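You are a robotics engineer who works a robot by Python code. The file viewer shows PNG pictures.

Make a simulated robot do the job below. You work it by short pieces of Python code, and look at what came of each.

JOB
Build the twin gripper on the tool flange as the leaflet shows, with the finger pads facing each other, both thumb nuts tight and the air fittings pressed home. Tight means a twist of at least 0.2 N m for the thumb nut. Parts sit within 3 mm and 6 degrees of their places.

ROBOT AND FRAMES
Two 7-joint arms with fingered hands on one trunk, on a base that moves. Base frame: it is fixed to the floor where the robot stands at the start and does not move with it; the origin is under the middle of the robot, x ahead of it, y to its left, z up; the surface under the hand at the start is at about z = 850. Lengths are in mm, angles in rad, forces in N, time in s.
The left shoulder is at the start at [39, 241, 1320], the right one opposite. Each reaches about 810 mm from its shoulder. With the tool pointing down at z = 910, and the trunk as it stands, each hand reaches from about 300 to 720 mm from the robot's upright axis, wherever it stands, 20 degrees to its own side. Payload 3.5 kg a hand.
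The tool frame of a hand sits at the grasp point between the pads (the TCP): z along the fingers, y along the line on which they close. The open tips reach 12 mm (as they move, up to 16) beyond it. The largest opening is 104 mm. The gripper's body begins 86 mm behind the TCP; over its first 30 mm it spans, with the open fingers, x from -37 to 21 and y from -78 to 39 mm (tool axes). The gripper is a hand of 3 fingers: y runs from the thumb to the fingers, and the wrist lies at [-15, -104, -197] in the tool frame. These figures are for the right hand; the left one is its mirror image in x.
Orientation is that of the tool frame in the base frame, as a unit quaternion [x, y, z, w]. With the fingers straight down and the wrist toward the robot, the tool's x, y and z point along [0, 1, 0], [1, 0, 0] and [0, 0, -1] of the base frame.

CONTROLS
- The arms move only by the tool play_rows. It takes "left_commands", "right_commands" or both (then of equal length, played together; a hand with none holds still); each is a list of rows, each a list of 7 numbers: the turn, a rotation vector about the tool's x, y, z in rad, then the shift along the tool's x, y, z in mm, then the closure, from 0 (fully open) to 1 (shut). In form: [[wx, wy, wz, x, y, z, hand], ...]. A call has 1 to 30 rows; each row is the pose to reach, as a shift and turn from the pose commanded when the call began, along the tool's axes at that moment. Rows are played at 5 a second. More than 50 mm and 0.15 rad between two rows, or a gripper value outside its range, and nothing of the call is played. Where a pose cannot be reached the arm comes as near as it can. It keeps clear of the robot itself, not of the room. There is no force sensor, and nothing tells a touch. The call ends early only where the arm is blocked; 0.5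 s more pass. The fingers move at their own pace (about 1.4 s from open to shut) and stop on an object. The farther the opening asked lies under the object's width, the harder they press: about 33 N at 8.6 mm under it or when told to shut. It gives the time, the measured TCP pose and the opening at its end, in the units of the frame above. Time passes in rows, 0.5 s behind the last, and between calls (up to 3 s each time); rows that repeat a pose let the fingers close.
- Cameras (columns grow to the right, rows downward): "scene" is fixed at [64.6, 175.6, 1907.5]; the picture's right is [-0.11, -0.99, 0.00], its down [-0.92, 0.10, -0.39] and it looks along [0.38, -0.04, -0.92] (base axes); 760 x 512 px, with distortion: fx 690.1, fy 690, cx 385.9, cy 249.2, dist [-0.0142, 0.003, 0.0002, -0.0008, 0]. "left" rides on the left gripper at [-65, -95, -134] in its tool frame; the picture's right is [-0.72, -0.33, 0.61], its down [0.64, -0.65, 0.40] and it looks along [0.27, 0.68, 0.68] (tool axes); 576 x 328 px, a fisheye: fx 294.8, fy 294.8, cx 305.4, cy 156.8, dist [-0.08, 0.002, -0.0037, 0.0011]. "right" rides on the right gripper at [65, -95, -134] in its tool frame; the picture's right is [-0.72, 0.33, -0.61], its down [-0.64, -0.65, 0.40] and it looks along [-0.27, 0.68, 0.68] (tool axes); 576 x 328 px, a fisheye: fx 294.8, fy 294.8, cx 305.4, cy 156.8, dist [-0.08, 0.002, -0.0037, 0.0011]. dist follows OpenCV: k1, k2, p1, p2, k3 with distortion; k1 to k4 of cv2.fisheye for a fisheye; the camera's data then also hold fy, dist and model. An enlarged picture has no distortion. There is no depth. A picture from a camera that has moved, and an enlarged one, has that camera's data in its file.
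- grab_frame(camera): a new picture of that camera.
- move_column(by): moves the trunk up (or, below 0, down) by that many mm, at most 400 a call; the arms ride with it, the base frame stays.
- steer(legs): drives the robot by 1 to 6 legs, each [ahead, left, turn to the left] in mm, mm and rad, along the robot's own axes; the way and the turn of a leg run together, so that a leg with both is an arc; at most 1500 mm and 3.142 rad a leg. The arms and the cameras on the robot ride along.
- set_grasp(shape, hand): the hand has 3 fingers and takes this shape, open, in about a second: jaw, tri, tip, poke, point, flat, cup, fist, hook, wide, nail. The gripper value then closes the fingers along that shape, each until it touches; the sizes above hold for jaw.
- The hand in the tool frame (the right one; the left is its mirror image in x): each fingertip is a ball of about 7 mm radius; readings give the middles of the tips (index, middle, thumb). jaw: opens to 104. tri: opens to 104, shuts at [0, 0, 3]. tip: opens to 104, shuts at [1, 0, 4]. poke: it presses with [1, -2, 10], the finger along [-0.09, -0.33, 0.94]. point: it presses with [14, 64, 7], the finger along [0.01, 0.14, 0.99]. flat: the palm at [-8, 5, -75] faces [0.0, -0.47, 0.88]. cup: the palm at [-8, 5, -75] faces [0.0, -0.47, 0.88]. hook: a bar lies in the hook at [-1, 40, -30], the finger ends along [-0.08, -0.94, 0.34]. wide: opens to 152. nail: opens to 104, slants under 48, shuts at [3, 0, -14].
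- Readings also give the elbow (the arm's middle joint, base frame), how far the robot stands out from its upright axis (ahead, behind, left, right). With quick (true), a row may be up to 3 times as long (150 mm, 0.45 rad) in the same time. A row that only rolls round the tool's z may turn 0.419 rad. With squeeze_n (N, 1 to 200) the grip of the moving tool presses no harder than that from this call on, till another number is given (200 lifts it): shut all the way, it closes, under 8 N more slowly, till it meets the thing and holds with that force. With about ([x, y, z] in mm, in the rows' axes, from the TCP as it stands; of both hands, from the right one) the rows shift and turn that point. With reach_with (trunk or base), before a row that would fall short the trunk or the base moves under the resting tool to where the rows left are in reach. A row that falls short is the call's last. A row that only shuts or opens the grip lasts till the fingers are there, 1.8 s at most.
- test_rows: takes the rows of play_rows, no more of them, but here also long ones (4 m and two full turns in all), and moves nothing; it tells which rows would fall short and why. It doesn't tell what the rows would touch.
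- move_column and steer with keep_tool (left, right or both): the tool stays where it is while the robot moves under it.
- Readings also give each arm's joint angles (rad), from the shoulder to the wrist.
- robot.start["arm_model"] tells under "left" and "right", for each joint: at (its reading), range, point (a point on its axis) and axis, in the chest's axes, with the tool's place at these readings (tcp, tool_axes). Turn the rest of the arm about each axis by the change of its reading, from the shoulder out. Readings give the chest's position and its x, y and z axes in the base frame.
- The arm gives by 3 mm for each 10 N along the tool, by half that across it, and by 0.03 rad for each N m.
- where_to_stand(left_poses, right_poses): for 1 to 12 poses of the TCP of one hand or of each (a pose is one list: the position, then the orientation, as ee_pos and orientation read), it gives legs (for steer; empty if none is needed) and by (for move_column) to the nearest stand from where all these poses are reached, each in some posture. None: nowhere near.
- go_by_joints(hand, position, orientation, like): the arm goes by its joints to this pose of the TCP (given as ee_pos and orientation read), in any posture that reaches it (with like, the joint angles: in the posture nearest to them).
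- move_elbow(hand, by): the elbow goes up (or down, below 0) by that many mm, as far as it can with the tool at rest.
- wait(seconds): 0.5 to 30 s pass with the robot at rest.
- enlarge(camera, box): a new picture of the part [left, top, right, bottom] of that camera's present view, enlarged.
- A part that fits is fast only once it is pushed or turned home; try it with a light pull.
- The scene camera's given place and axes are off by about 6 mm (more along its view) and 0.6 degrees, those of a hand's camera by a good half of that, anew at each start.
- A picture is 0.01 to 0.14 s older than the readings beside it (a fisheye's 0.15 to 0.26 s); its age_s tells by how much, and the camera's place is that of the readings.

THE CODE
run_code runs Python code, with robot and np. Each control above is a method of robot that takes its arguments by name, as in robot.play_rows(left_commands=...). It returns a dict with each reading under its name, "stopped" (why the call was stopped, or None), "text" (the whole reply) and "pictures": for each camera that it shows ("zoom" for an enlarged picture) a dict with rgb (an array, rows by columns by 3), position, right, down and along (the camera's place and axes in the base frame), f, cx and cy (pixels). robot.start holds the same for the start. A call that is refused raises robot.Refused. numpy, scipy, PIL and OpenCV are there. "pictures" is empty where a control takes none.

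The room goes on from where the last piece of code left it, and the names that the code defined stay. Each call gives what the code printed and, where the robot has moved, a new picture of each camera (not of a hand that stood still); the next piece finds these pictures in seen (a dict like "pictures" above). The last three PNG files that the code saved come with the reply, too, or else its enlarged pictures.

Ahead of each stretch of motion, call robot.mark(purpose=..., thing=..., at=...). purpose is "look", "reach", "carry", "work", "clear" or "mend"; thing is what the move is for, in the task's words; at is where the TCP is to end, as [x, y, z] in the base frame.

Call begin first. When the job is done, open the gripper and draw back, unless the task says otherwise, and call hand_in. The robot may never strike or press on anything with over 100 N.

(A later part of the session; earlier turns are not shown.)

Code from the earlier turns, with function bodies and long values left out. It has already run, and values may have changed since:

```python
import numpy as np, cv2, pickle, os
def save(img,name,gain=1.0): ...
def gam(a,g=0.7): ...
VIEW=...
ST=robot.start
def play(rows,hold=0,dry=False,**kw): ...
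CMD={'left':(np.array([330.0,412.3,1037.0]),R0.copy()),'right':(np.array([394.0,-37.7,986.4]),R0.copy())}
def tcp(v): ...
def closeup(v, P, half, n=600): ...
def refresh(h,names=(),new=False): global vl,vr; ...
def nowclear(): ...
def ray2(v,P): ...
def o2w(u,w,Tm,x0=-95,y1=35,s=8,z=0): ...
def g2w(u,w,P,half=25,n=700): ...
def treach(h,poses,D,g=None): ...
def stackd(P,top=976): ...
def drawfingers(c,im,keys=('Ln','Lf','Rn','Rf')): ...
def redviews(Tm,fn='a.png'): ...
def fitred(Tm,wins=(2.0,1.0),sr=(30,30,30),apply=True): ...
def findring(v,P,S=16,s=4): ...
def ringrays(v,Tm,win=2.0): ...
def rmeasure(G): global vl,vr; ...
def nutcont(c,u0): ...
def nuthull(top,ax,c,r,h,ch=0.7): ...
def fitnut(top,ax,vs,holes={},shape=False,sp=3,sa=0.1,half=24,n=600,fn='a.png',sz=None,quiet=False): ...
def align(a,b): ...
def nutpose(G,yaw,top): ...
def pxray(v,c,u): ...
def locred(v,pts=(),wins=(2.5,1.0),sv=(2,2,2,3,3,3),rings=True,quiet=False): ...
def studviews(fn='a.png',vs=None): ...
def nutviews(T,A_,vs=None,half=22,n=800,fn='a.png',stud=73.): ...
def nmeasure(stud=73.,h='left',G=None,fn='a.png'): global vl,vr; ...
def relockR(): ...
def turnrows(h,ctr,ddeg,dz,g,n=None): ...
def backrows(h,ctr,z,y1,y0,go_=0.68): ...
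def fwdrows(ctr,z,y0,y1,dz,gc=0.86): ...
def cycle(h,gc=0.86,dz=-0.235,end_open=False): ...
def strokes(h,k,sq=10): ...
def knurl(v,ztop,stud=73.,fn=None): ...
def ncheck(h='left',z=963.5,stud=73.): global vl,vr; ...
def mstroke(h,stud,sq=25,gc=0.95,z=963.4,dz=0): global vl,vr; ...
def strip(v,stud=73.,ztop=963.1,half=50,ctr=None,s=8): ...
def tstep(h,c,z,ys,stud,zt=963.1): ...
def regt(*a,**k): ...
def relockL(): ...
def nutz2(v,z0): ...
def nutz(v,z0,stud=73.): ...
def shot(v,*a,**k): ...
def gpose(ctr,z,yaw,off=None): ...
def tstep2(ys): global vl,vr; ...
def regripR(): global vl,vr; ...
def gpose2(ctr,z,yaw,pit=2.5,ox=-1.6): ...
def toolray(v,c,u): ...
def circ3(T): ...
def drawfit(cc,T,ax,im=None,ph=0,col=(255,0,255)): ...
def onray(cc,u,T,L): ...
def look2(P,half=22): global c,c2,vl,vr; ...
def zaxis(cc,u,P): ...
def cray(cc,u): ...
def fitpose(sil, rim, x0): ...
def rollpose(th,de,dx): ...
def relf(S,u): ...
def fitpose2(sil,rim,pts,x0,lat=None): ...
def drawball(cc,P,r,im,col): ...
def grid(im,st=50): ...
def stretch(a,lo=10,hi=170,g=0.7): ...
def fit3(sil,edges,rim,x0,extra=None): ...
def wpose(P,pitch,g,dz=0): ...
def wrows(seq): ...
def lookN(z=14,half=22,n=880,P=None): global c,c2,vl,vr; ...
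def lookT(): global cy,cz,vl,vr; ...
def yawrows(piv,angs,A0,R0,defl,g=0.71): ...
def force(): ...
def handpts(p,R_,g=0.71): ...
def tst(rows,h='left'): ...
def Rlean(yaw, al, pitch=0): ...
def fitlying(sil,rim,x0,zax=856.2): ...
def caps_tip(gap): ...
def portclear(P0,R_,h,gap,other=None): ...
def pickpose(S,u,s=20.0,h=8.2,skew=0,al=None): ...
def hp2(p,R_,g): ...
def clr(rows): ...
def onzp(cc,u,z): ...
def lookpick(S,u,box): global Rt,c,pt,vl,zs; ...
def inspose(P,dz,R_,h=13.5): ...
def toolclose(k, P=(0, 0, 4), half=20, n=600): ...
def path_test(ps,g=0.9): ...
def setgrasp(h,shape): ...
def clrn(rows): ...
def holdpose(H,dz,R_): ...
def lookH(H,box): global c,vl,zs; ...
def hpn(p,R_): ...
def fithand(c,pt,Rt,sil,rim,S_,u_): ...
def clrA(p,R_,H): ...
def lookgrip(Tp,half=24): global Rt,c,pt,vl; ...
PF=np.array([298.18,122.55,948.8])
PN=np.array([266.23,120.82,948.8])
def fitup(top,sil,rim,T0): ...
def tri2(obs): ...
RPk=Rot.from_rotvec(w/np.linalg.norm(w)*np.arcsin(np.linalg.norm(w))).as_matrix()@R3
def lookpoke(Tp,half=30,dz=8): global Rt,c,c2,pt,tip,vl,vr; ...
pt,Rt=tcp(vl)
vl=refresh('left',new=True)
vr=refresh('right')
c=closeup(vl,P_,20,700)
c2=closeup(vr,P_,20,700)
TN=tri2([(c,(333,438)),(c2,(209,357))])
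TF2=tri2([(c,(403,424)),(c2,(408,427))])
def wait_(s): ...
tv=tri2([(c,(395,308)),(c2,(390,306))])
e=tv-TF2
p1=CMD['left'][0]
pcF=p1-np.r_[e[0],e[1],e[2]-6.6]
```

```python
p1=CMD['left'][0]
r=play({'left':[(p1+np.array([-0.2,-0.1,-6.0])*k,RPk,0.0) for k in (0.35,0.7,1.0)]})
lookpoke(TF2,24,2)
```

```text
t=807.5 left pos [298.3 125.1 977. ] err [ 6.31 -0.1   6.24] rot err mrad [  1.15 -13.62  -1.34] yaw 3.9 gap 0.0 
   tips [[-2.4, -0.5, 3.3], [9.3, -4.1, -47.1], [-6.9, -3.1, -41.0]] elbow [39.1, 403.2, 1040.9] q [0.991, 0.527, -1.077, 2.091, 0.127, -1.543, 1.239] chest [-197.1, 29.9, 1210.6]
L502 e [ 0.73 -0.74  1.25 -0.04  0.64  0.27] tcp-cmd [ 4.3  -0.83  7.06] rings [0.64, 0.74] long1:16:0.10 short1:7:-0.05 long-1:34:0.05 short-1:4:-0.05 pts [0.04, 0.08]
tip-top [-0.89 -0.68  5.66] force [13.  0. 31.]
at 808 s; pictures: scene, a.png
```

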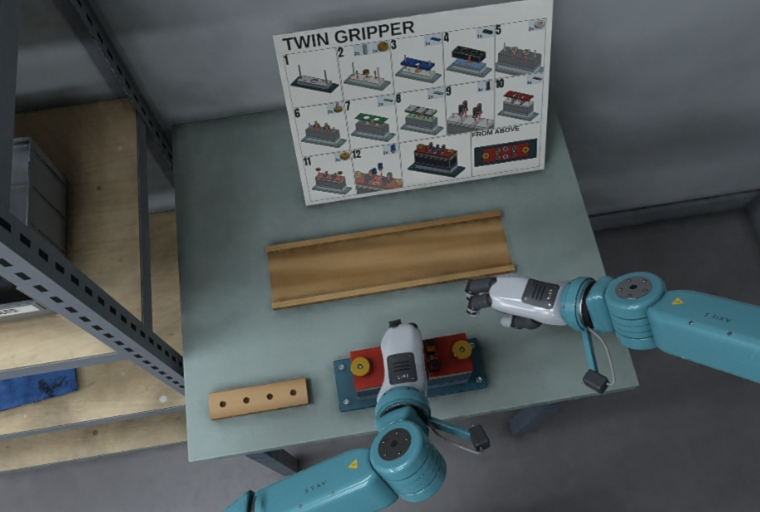

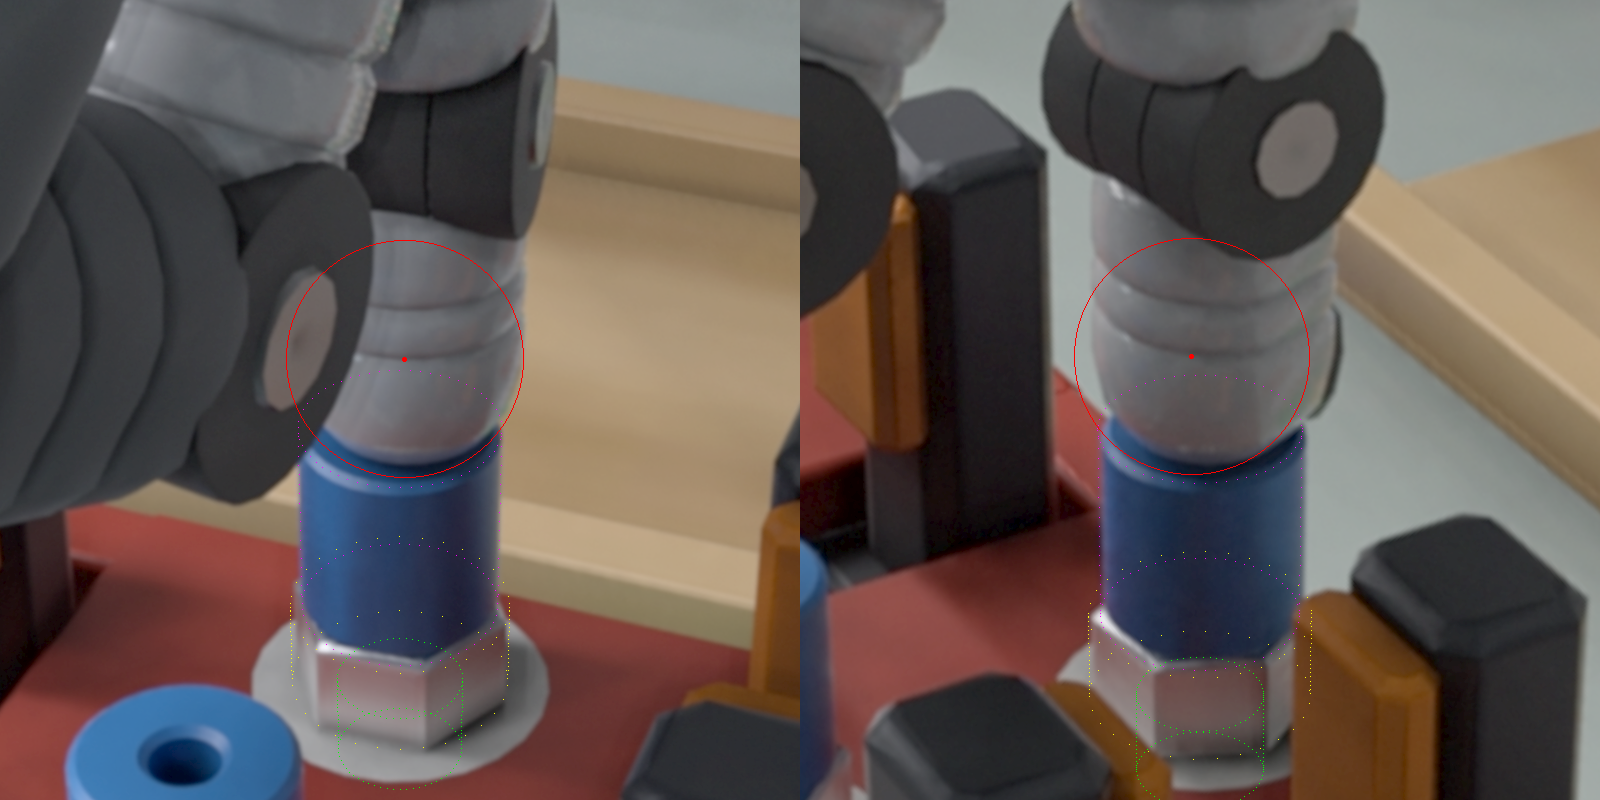

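```python
p1=CMD['left'][0]
r=play({'left':[(p1+np.array([-0.1,-0.1,-3.2])*k,RPk,0.0) for k in (0.5,1.0)]})
lookpoke(TF2,24,2)
```

```text
t=808.4 left pos [298.6 124.4 977.3] err [ 6.71 -0.7   9.74] rot err mrad [ -2.59 -23.76  -3.  ] yaw 3.9 gap 0.0 
   tips [[-2.4, -0.5, 3.3], [9.3, -4.1, -47.1], [-6.9, -3.1, -41.0]] elbow [40.9, 400.9, 1038.3] q [0.986, 0.529, -1.077, 2.091, 0.119, -1.536, 1.241] chest [-197.4, 29.0, 1210.3]
L504 e [ 0.97 -1.09  1.24 -0.73 -0.86  0.34] tcp-cmd [ 4.83 -0.65 10.2 ] rings [0.62, 0.74] long1:16:0.00 short1:7:0.00 long-1:34:0.00 short-1:4:0.00 pts [0.04, 0.04]
tip-top [-0.43 -0.61  5.62] force [19. -5. 45.]
at 808 s; pictures: scene, a.png
```

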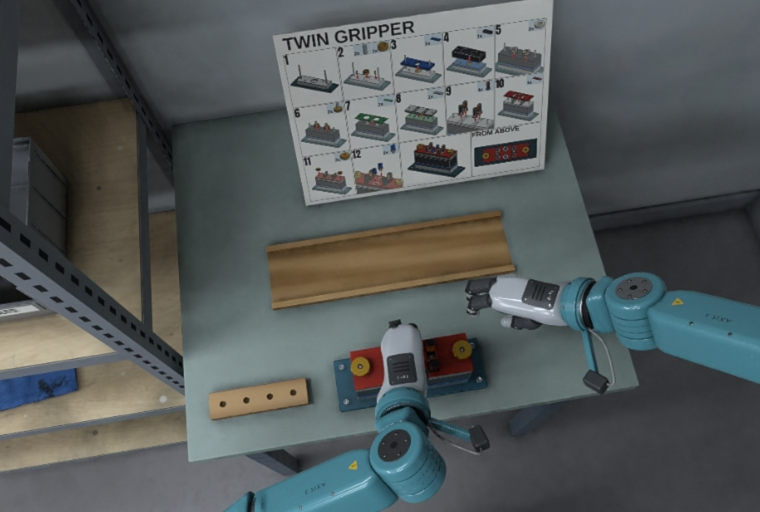

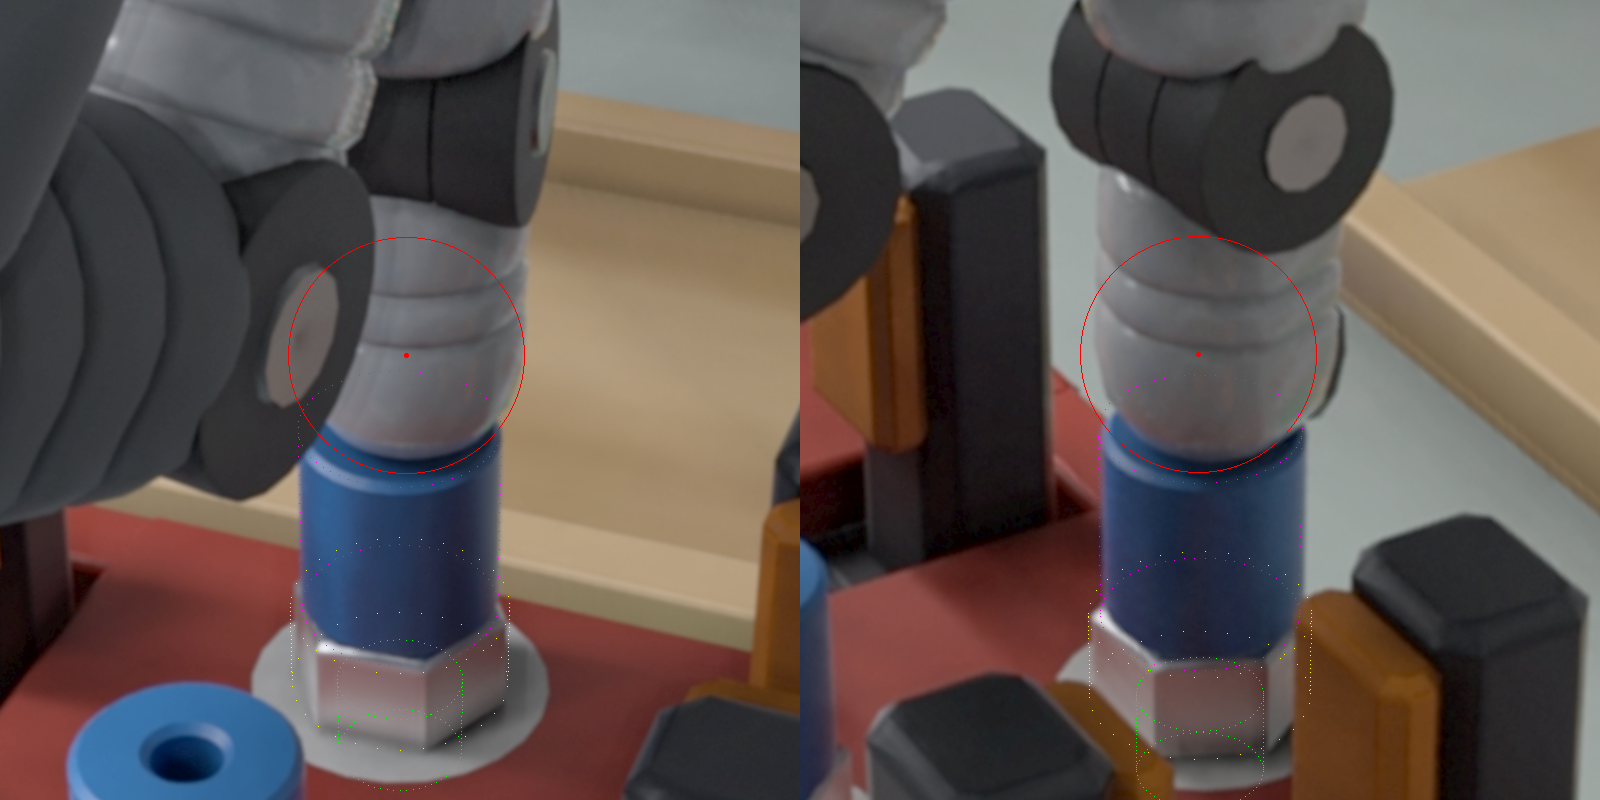

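```python
robot.mark(purpose='work',thing='light sideways try on air fitting B to see that it is fast',at=[297,127,977])
p1=CMD['left'][0]
cP,cP2=c,c2
r=play({'left':[(np.r_[p1[:2],971.5],RPk,0.0),(np.r_[p1[:2],975.5],RPk,0.0),(np.r_[p1[:2],978.3],RPk,0.0),(np.r_[p1[0],p1[1]+1.5,978.8],RPk,0.0),(np.r_[p1[0],p1[1]+3.0,978.8],RPk,0.0)]})
lookpoke(TF2,24,2)
```

```text
t=810.0 left pos [297.  127.8 977. ] err [ 5.11 -0.3  -1.8 ] rot err mrad [ 4.42 -2.35 -5.54] yaw 3.9 gap 0.0 
   tips [[-2.2, 4.4, 4.2], [9.3, -4.1, -47.1], [-6.9, -3.1, -41.0]] elbow [43.7, 403.4, 1042.3] q [0.991, 0.534, -1.065, 2.094, 0.148, -1.548, 1.227] chest [-196.0, 29.5, 1210.0]
L506 e [-1.54 -0.35  0.52 -1.62 -0.21  1.03] tcp-cmd [ 4.21 -0.69 -1.22] rings [0.63, 0.73] long1:16:0.05 short1:7:-0.05 long-1:35:-0.05 short-1:5:0.05 pts [0.05, 0.04]
tip-top [3.79 2.8  6.15] force [-3.  1. -0.]
at 810 s; pictures: scene, left, a.png
```

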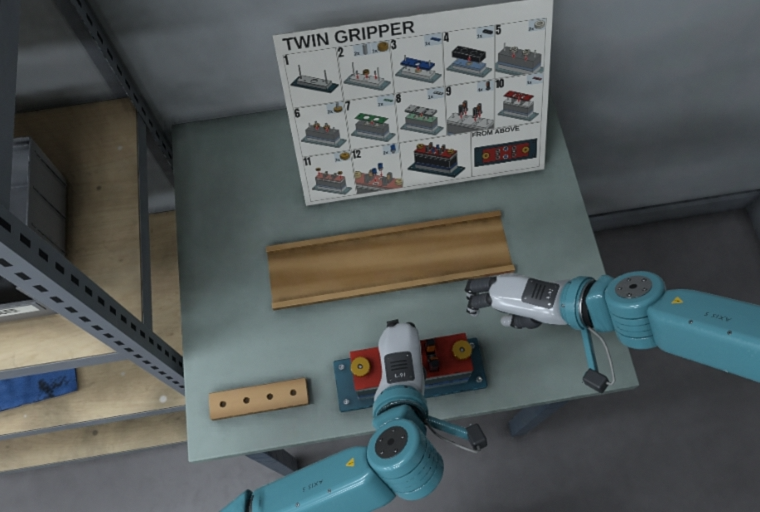

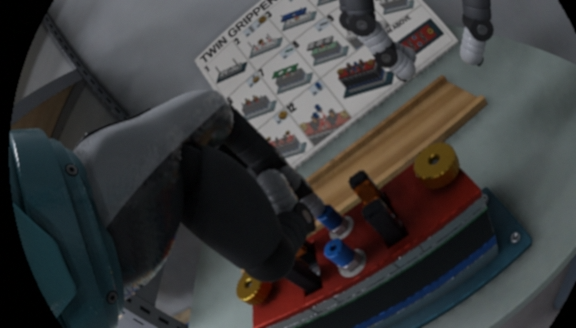

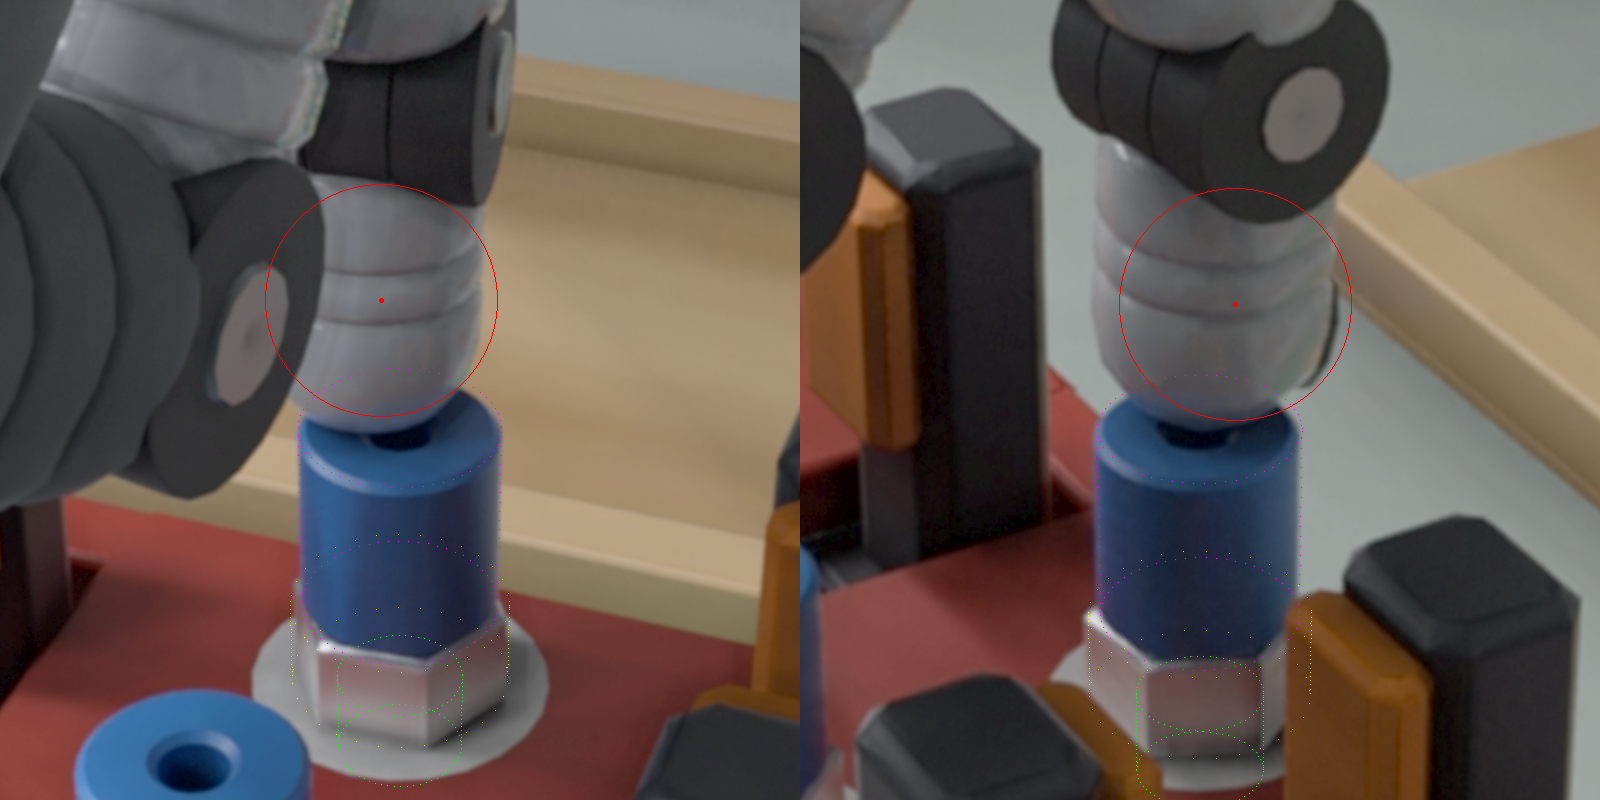

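```python
cc=closeup(vr,tip+[-22,0,14],48,800); c1=closeup(vl,tip+[-22,0,14],48,800)
save(np.hstack([np.array(grid(gam(c1['rgb'],0.6))),np.array(grid(gam(cc['rgb'],0.6)))]),'a.png'); print(tip,pt)
```

```text
[301.72 125.2  975.27] [296.1  127.41 977.58]
at 810 s; pictures: a.png
```

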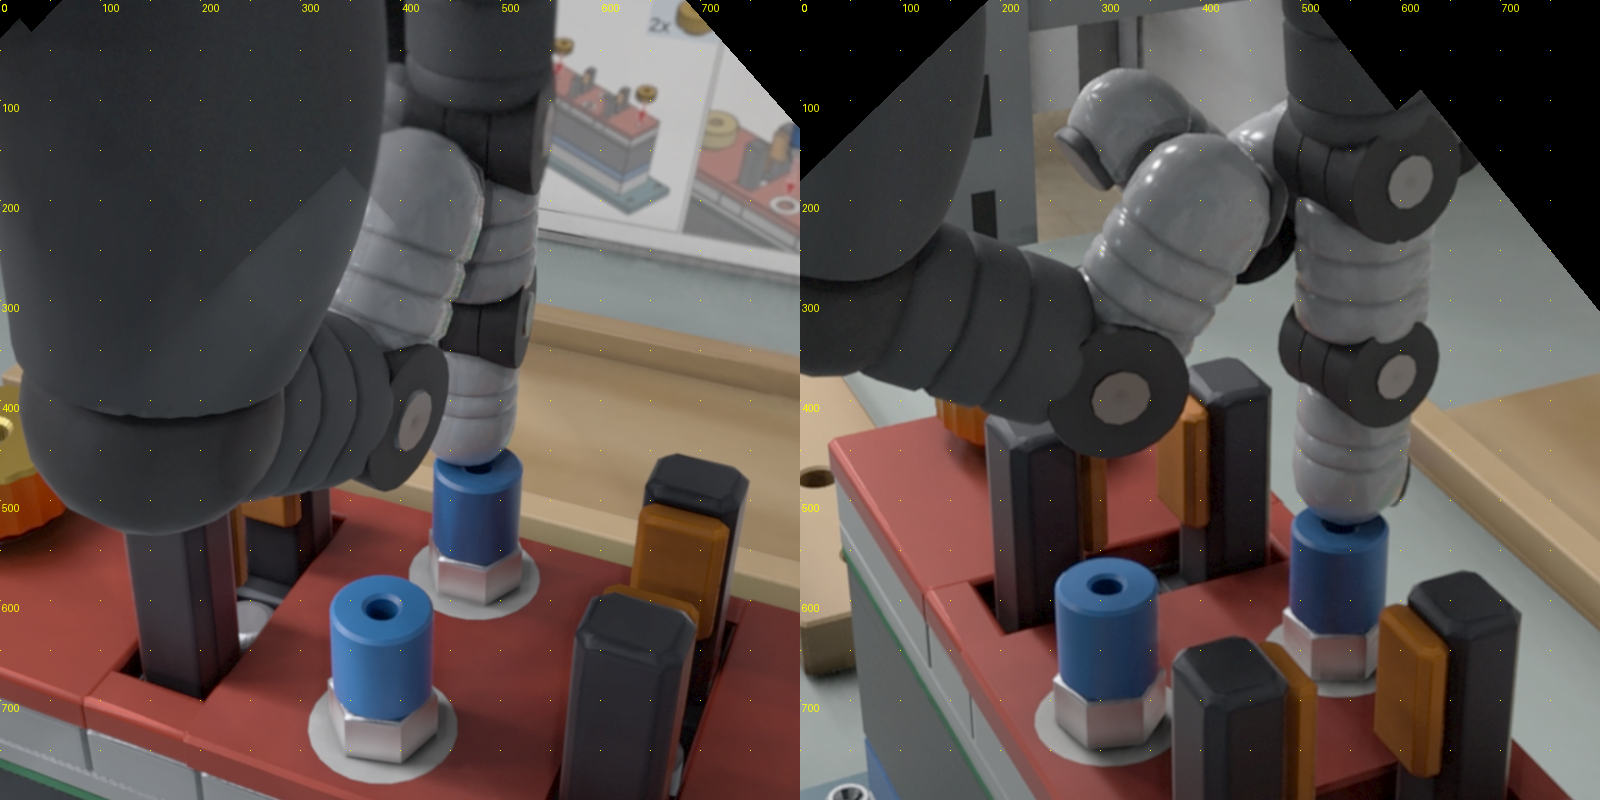

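```python
J=tri2([(c1,(414,421)),(cc,(320,398))]); print(J, J-pt)
ca=closeup(vl,TN+[0,0,2],24,800); cb=closeup(vr,TN+[0,0,2],24,800)
save(np.hstack([np.array(drawfit(ca,TN,[0,0,-1])),np.array(drawfit(cb,TN,[0,0,-1]))]),'a.png')
```

```text
[266.61 116.84 996.56] [-29.48 -10.58  18.98]
at 810 s; pictures: a.png
```

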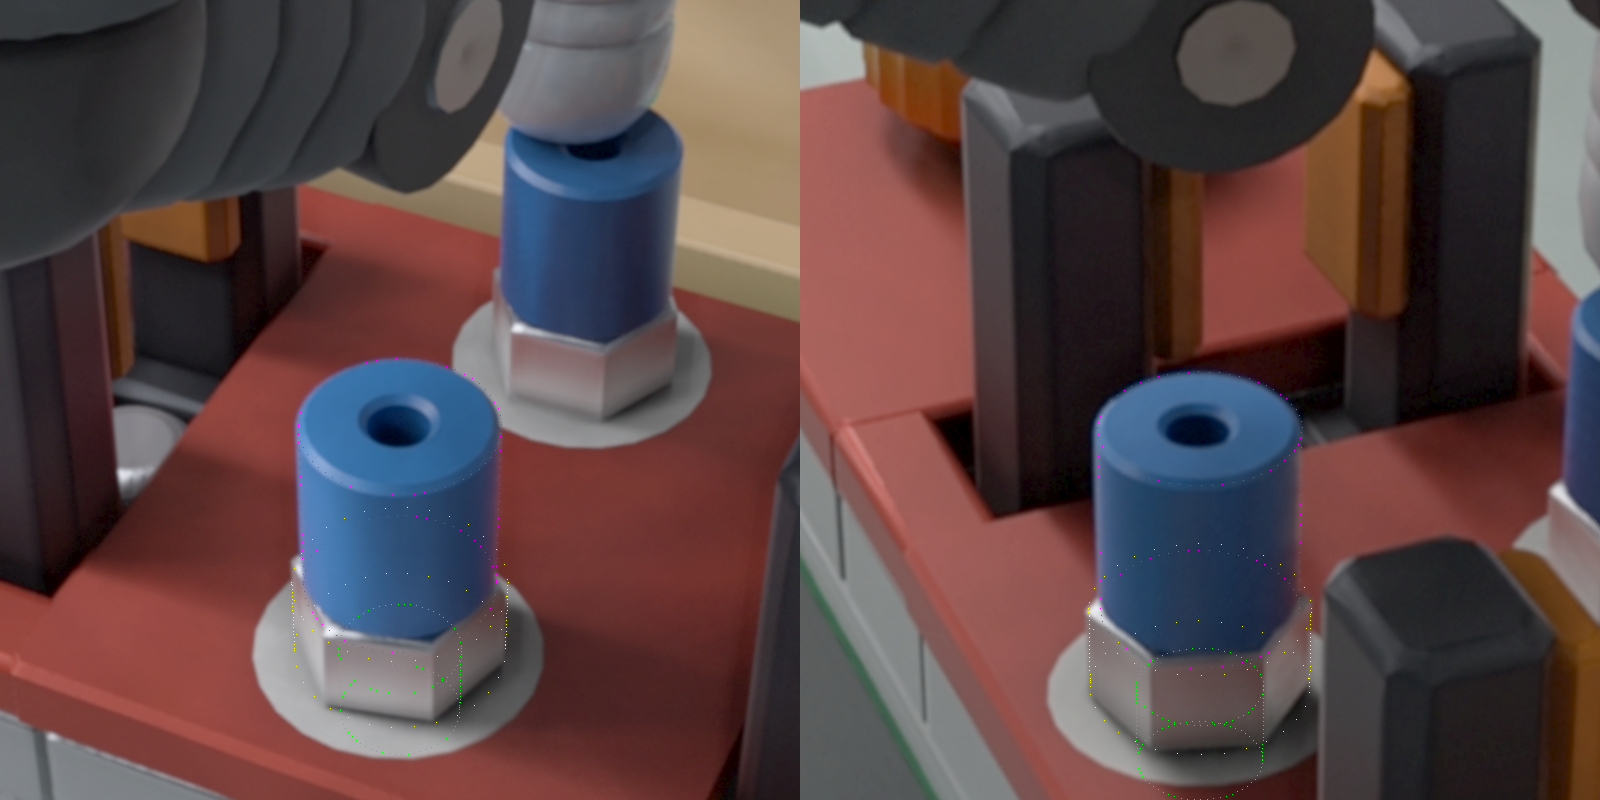

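```python
robot.mark(purpose='reach',thing='the gap between the two air fittings, to try each with a light nudge',at=[281,124,970])
p1=CMD['left'][0]
pM=np.array([275.8,124.8,971.5])
r=play({'left':[(p1+[0,0,4],RPk,0.0),(p1+[-4,-1,6.5],RPk,0.0),(np.r_[pM[0]+4,125.3,985.],RPk,0.0),(np.r_[pM[:2],983.],RPk,0.0)]})
wait_(2.0); wait_(1.5)
MID=(PN+PF)/2+[0,0,20]
def lookmid():
    global vl,vr,c,c2,pt,Rt,tip
    vr=refresh('right'); locred(vr,wins=(2,1.0),quiet=True); vl=refresh('left',new=True); locred(vl,wins=(4,2,1.0))
    pt,Rt=tcp(vl); tip=pt+Rt@np.array(ST['left_fingertips'][0])
    c2=closeup(vr,MID+[0,0,-4],28,800); c=closeup(vl,MID+[0,0,-4],28,800); ims=[]
    for cc in (c,c2):
        im=drawfit(cc,TN,[0,0,-1]); im=drawfit(cc,TF2,[0,0,-1],im=im); im=drawball(cc,tip,7,im,(255,0,0)); ims.append(np.array(im))
    save(np.hstack(ims),'a.png'); print('tip-mid',tip-MID,'force',force())
lookmid()
```

```text
t=811.3 left pos [280.1 124.4 982.7] err [ 4.3 -0.4 -0.3] rot err mrad [ 4.42 -2.35 -5.54] yaw 3.9 gap 0.0 
   tips [[-1.8, 0.4, 2.2], [9.3, -4.1, -47.1], [-6.9, -3.1, -41.0]] elbow [37.5, 401.8, 1037.9] q [0.979, 0.529, -1.068, 2.155, 0.133, -1.606, 1.237] chest [-195.9, 29.6, 1210.0]
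813.3 [-2.1, 1.0, 2.4] [280.3, 124.5, 982.4]
814.8 [-2.1, 1.0, 2.4] [280.3, 124.5, 982.4]
L508 e [-0.08 -0.66  0.5  -0.55 -0.43  0.84] tcp-cmd [ 4.45 -0.52 -1.72] rings [0.56, 0.74] long1:13:0.00 short1:7:0.00 long-1:40:-0.05 short-1:6:0.00 pts [0.05]
tip-mid [-0.14  0.4  10.73] force [-6.  0.  4.]
at 815 s; pictures: scene, left, a.png
```

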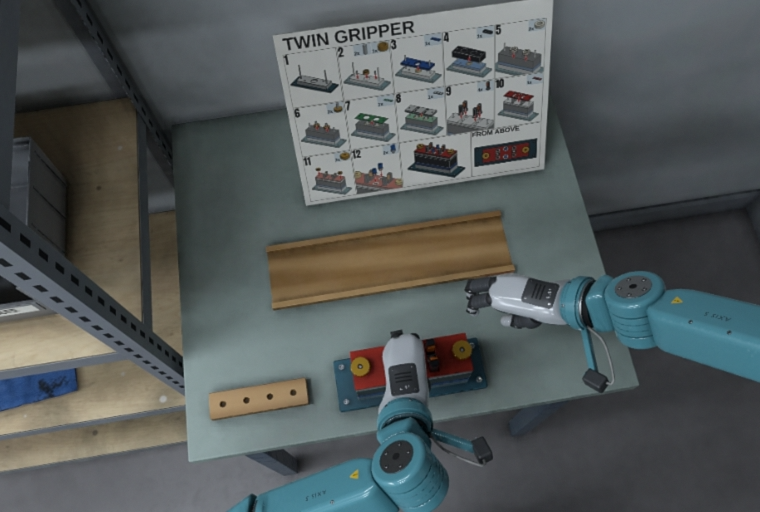

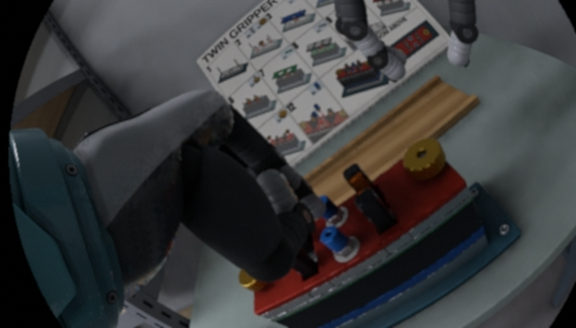

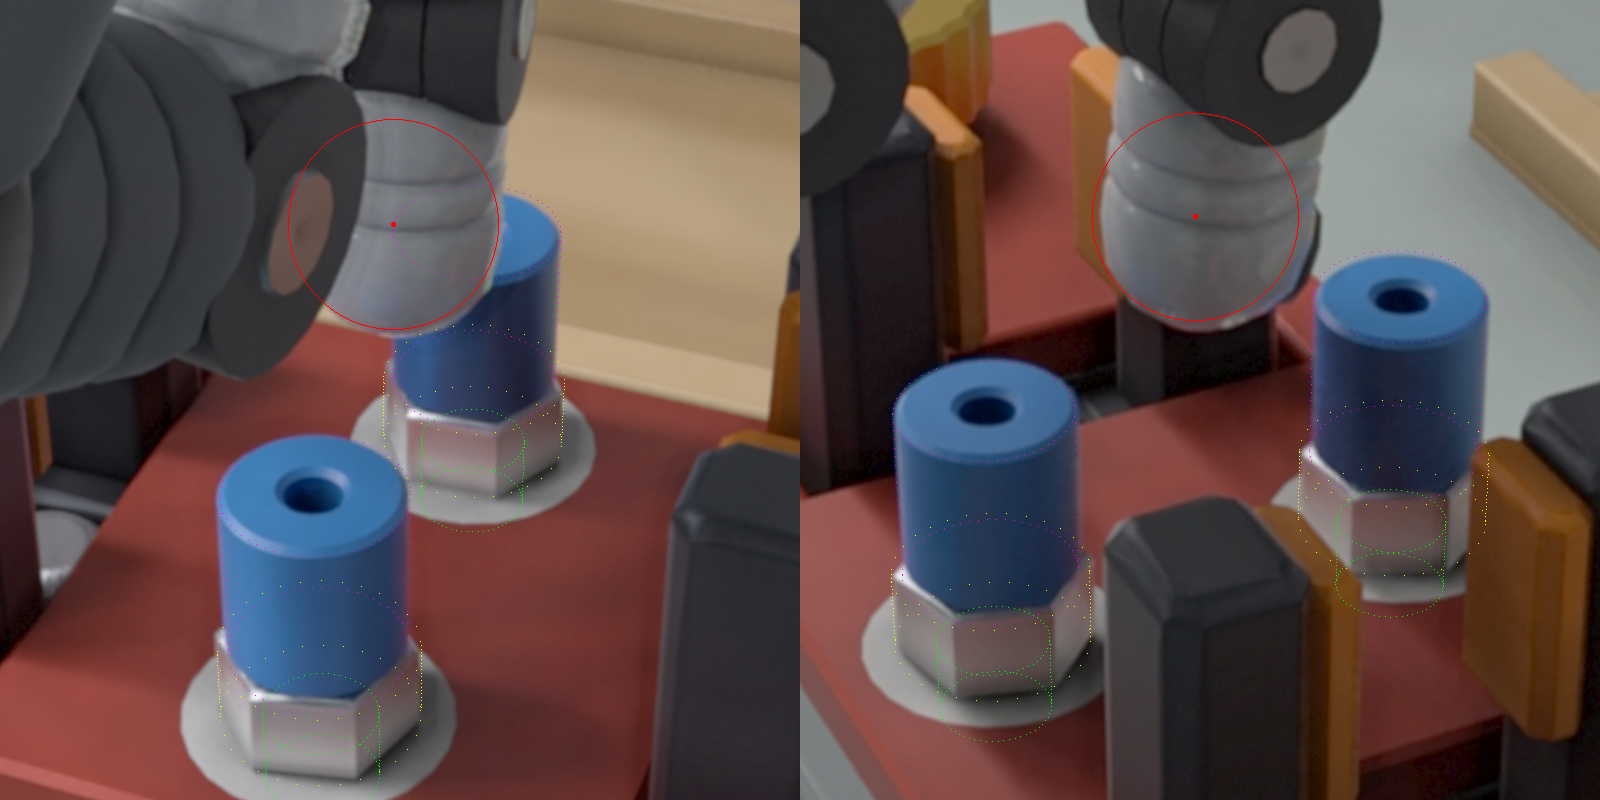

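```python
robot.mark(purpose='work',thing='light nudge on air fitting A to see that it is fast',at=[276,124,969])
cM,cM2=c,c2
p1=CMD['left'][0]+[-0.9,-0.3,0]
r=play({'left':[(p1+[0,0,-4],RPk,0.0),(p1+[0,0,-9],RPk,0.0),(p1+[0,0,-12.5],RPk,0.0),(p1+[-1.8,-0.1,-12.8],RPk,0.0),(p1+[-3.6,-0.2,-12.8],RPk,0.0)]})
lookmid()
```

```text
t=816.1 left pos [277.5 124.5 967.6] err [ 6.2  0.2 -2.6] rot err mrad [ 4.42 -2.35 -5.54] yaw 3.9 gap 0.0 
   tips [[-2.1, 1.0, 2.4], [9.3, -4.1, -47.1], [-6.9, -3.1, -41.0]] elbow [32.2, 401.5, 1031.8] q [0.948, 0.536, -1.086, 2.154, 0.098, -1.585, 1.25] chest [-195.9, 29.7, 1210.0]
L510 e [ 0.94 -0.73  1.71 -0.66 -0.07  0.11] tcp-cmd [ 6.58 -0.59 -2.49] rings [0.52, 0.72] long1:10:0.05 short1:8:-0.02 long-1:40:0.00 short-1:7:0.00 pts [0.08]
tip-mid [-2.51 -0.17 -2.84] force [ 3.  4. -2.]
at 816 s; pictures: scene, left, a.png
```

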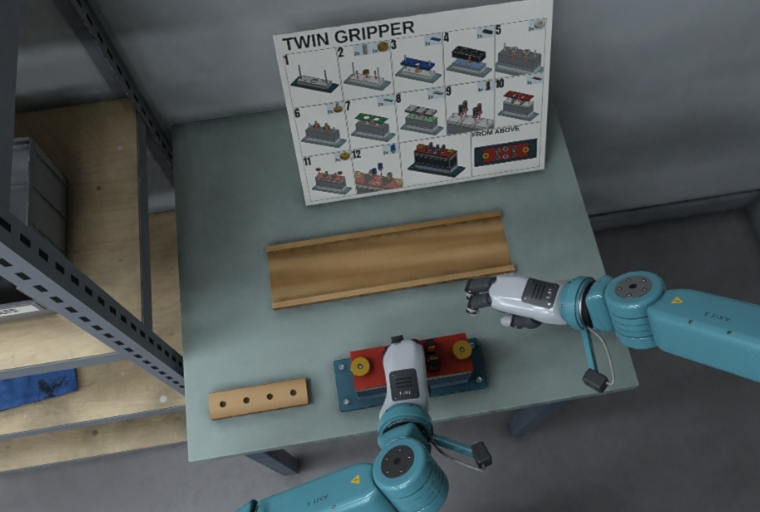

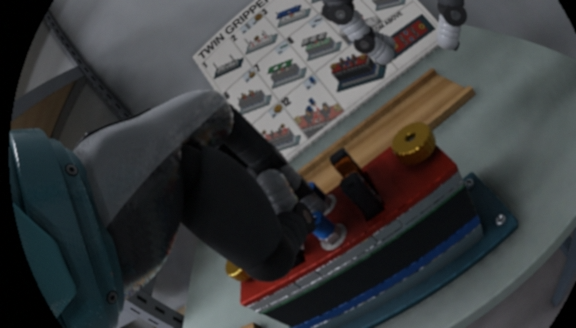

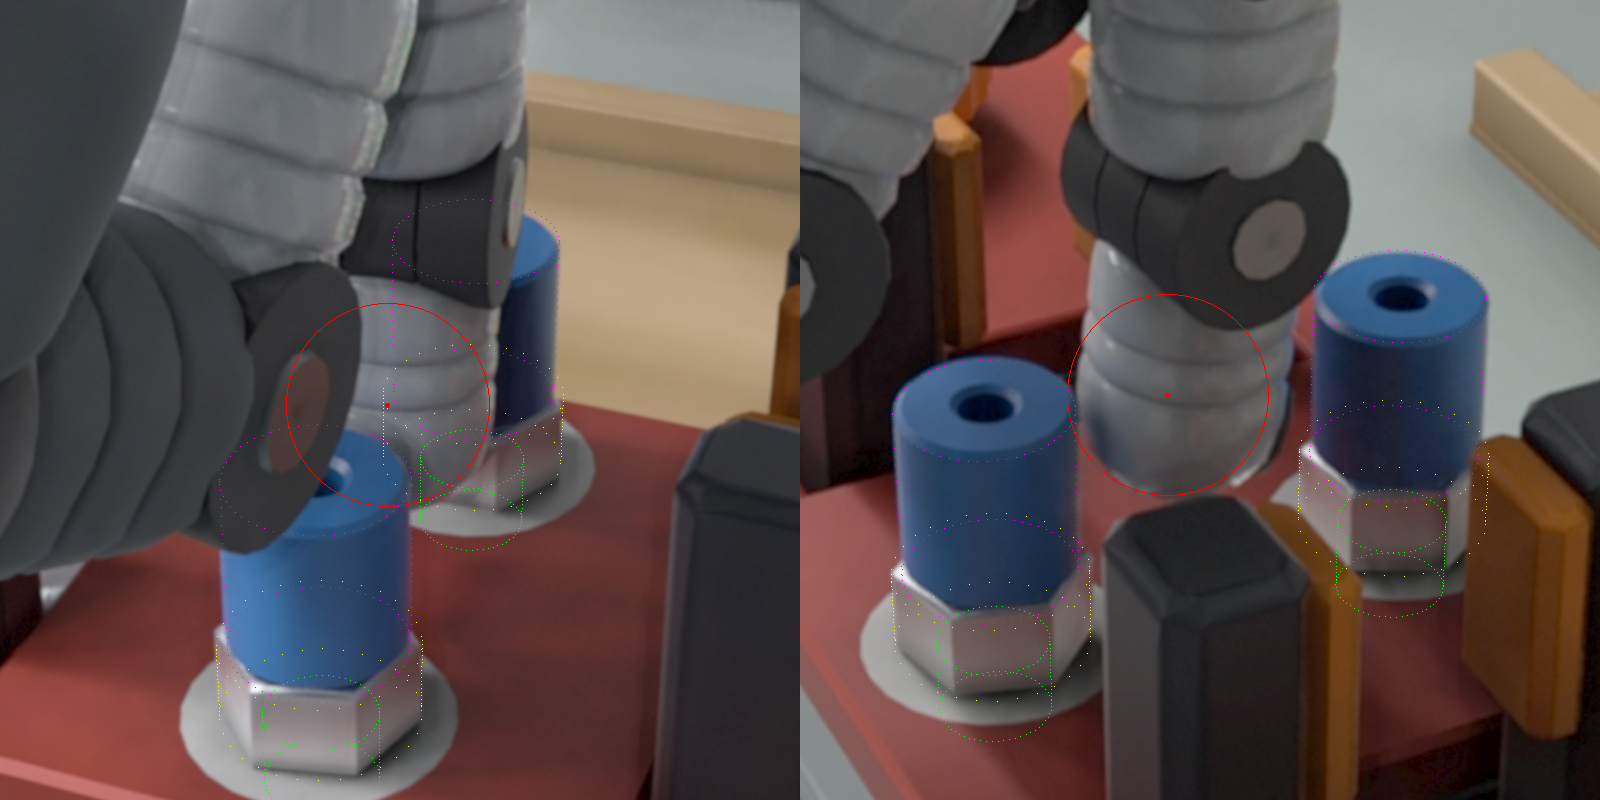

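```python
print(tri2([(c,(394,400)),(c2,(381,388))])-TN)
p1=CMD['left'][0]
r=play({'left':[(p1+[-1.8,-0.2,0],RPk,0.0),(p1+[-3.5,-0.4,0],RPk,0.0)]})
lookmid()
```

```text
[14.85  1.06 -3.02]
t=816.9 left pos [273.4 123.6 967.2] err [ 5.6 -0.3 -3. ] rot err mrad [ 1.15 -2.3  -3.23] yaw 3.9 gap 0.0 
   tips [[-2.0, 3.0, 3.5], [9.3, -4.1, -47.1], [-6.9, -3.1, -41.0]] elbow [35.1, 400.0, 1033.1] q [0.956, 0.541, -1.103, 2.166, 0.098, -1.593, 1.269] chest [-195.7, 29.6, 1210.4]
L512 e [ 1.01 -1.04 -0.57 -0.34  0.68  0.19] tcp-cmd [ 5.02 -0.06 -2.46] rings [0.47, 0.72] long1:10:0.05 short1:8:-0.05 long-1:40:-0.05 short-1:7:0.00 pts [0.08]
tip-mid [-5.32  0.1  -3.19] force [-1.  1. -4.]
at 817 s; pictures: scene, left, a.png
```

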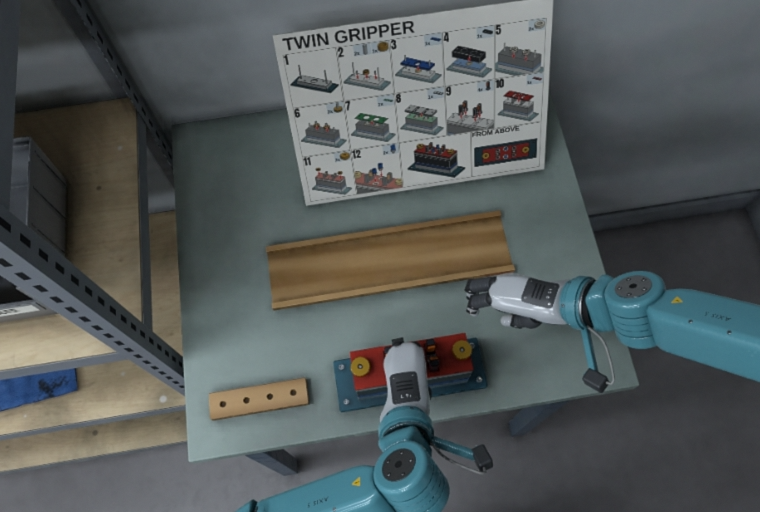

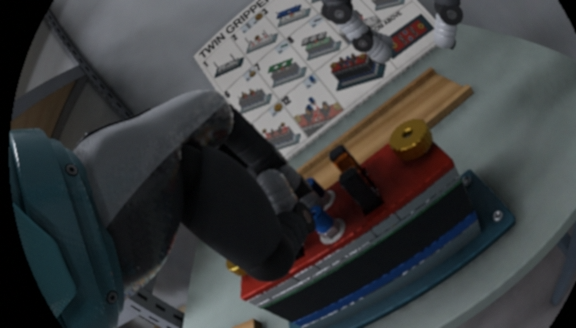

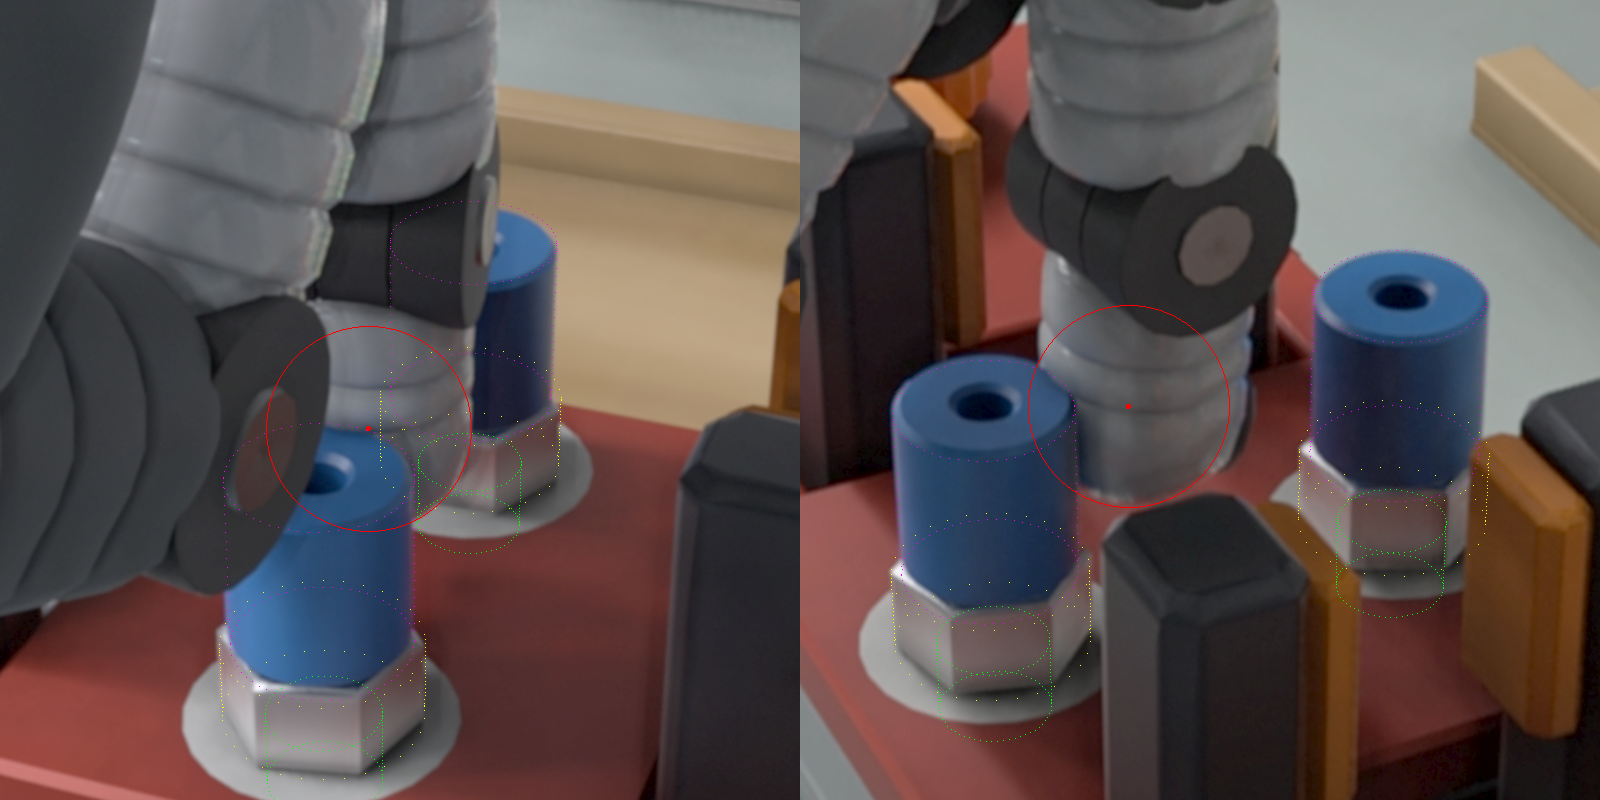

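```python
print(tri2([(c,(371,422)),(c2,(342,398))])-TN)
robot.mark(purpose='work',thing='light nudge on air fitting B to see that it is fast',at=[283,125,968])
p1=CMD['left'][0]
r=play({'left':[(p1+[3,0.2,0],RPk,0.0),(p1+[6.5,0.4,0],RPk,0.0),(p1+[9.0,0.5,0],RPk,0.0)]})
lookmid()
```

```text
[12.17  1.66 -3.46]
t=818.1 left pos [282.4 123.5 966.4] err [ 5.6 -0.9 -3.8] rot err mrad [ 3.87  0.55 -2.87] yaw 3.9 gap 0.0 
   tips [[-2.2, -1.2, 3.4], [9.3, -4.1, -47.1], [-6.9, -3.1, -41.0]] elbow [34.4, 404.5, 1034.7] q [0.962, 0.538, -1.094, 2.136, 0.108, -1.571, 1.257] chest [-196.0, 29.6, 1210.4]
L514 e [-0.43 -1.17  0.12 -0.45  0.32 -0.  ] tcp-cmd [ 4.07 -0.07 -3.2 ] rings [0.49, 0.72] long1:10:0.03 short1:8:-0.02 long-1:40:-0.02 short-1:6:0.00 pts [0.07]
tip-mid [-1.26  0.15 -5.21] force [-2. -3. -7.]
at 818 s; pictures: scene, left, a.png
```

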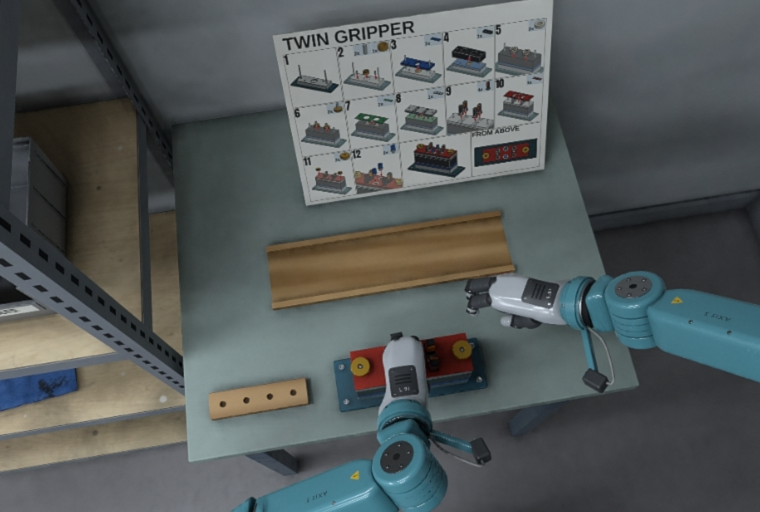

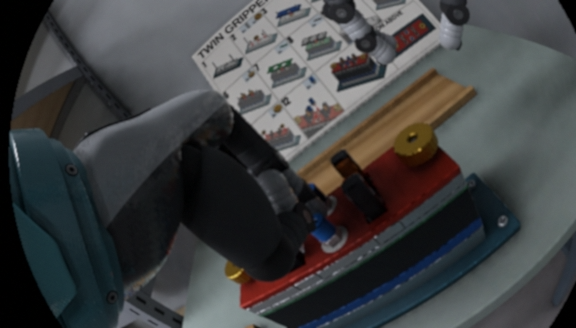

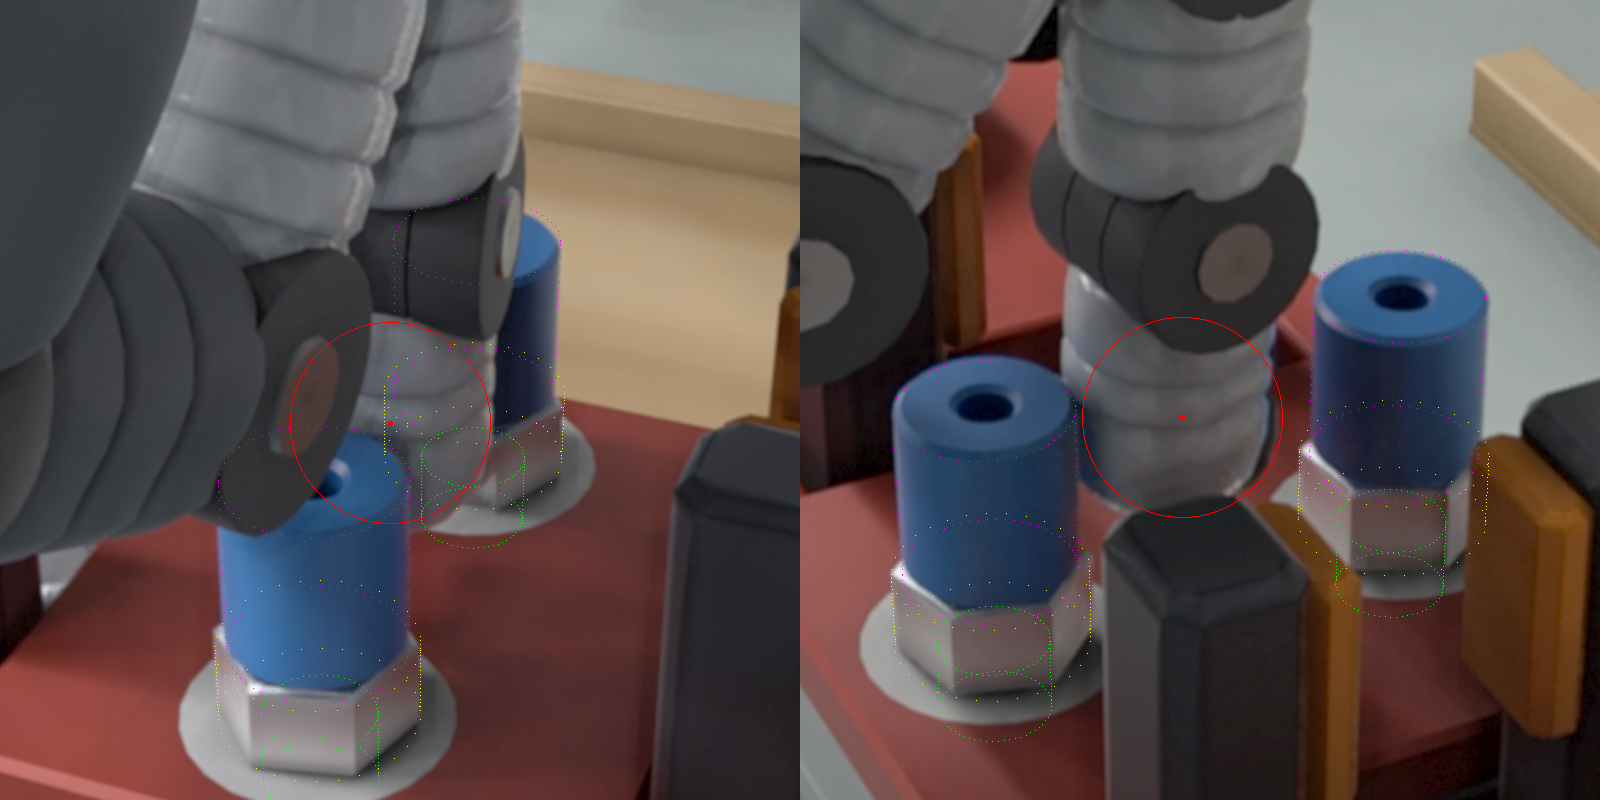

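```python
p1=CMD['left'][0]
r=play({'left':[(p1+[1.0,0.1,0.6],RPk,0.0),(p1+[2.0,0.1,1.2],RPk,0.0),(p1+[3.0,0.2,1.2],RPk,0.0)]})
lookmid()
```

```text
t=819.2 left pos [284.9 125.4 969.7] err [ 5.1  0.8 -1.7] rot err mrad [ 2.51 -0.88 -3.05] yaw 3.9 gap 0.0 
   tips [[-2.9, -1.6, 2.5], [9.3, -4.1, -47.1], [-6.9, -3.1, -41.0]] elbow [39.0, 401.0, 1039.4] q [0.967, 0.534, -1.091, 2.124, 0.113, -1.566, 1.251] chest [-196.0, 29.6, 1210.4]
L516 e [-0.05 -1.31  1.53 -0.41 -0.27  0.03] tcp-cmd [ 4.25 -0.69 -2.79] rings [0.51, 0.76] long1:11:0.00 short1:7:0.00 long-1:40:-0.05 short-1:6:0.00 pts [0.05]
tip-mid [ 1.26 -0.94 -2.82] force [-3.  8. -0.]
at 819 s; pictures: scene, left, a.png
```

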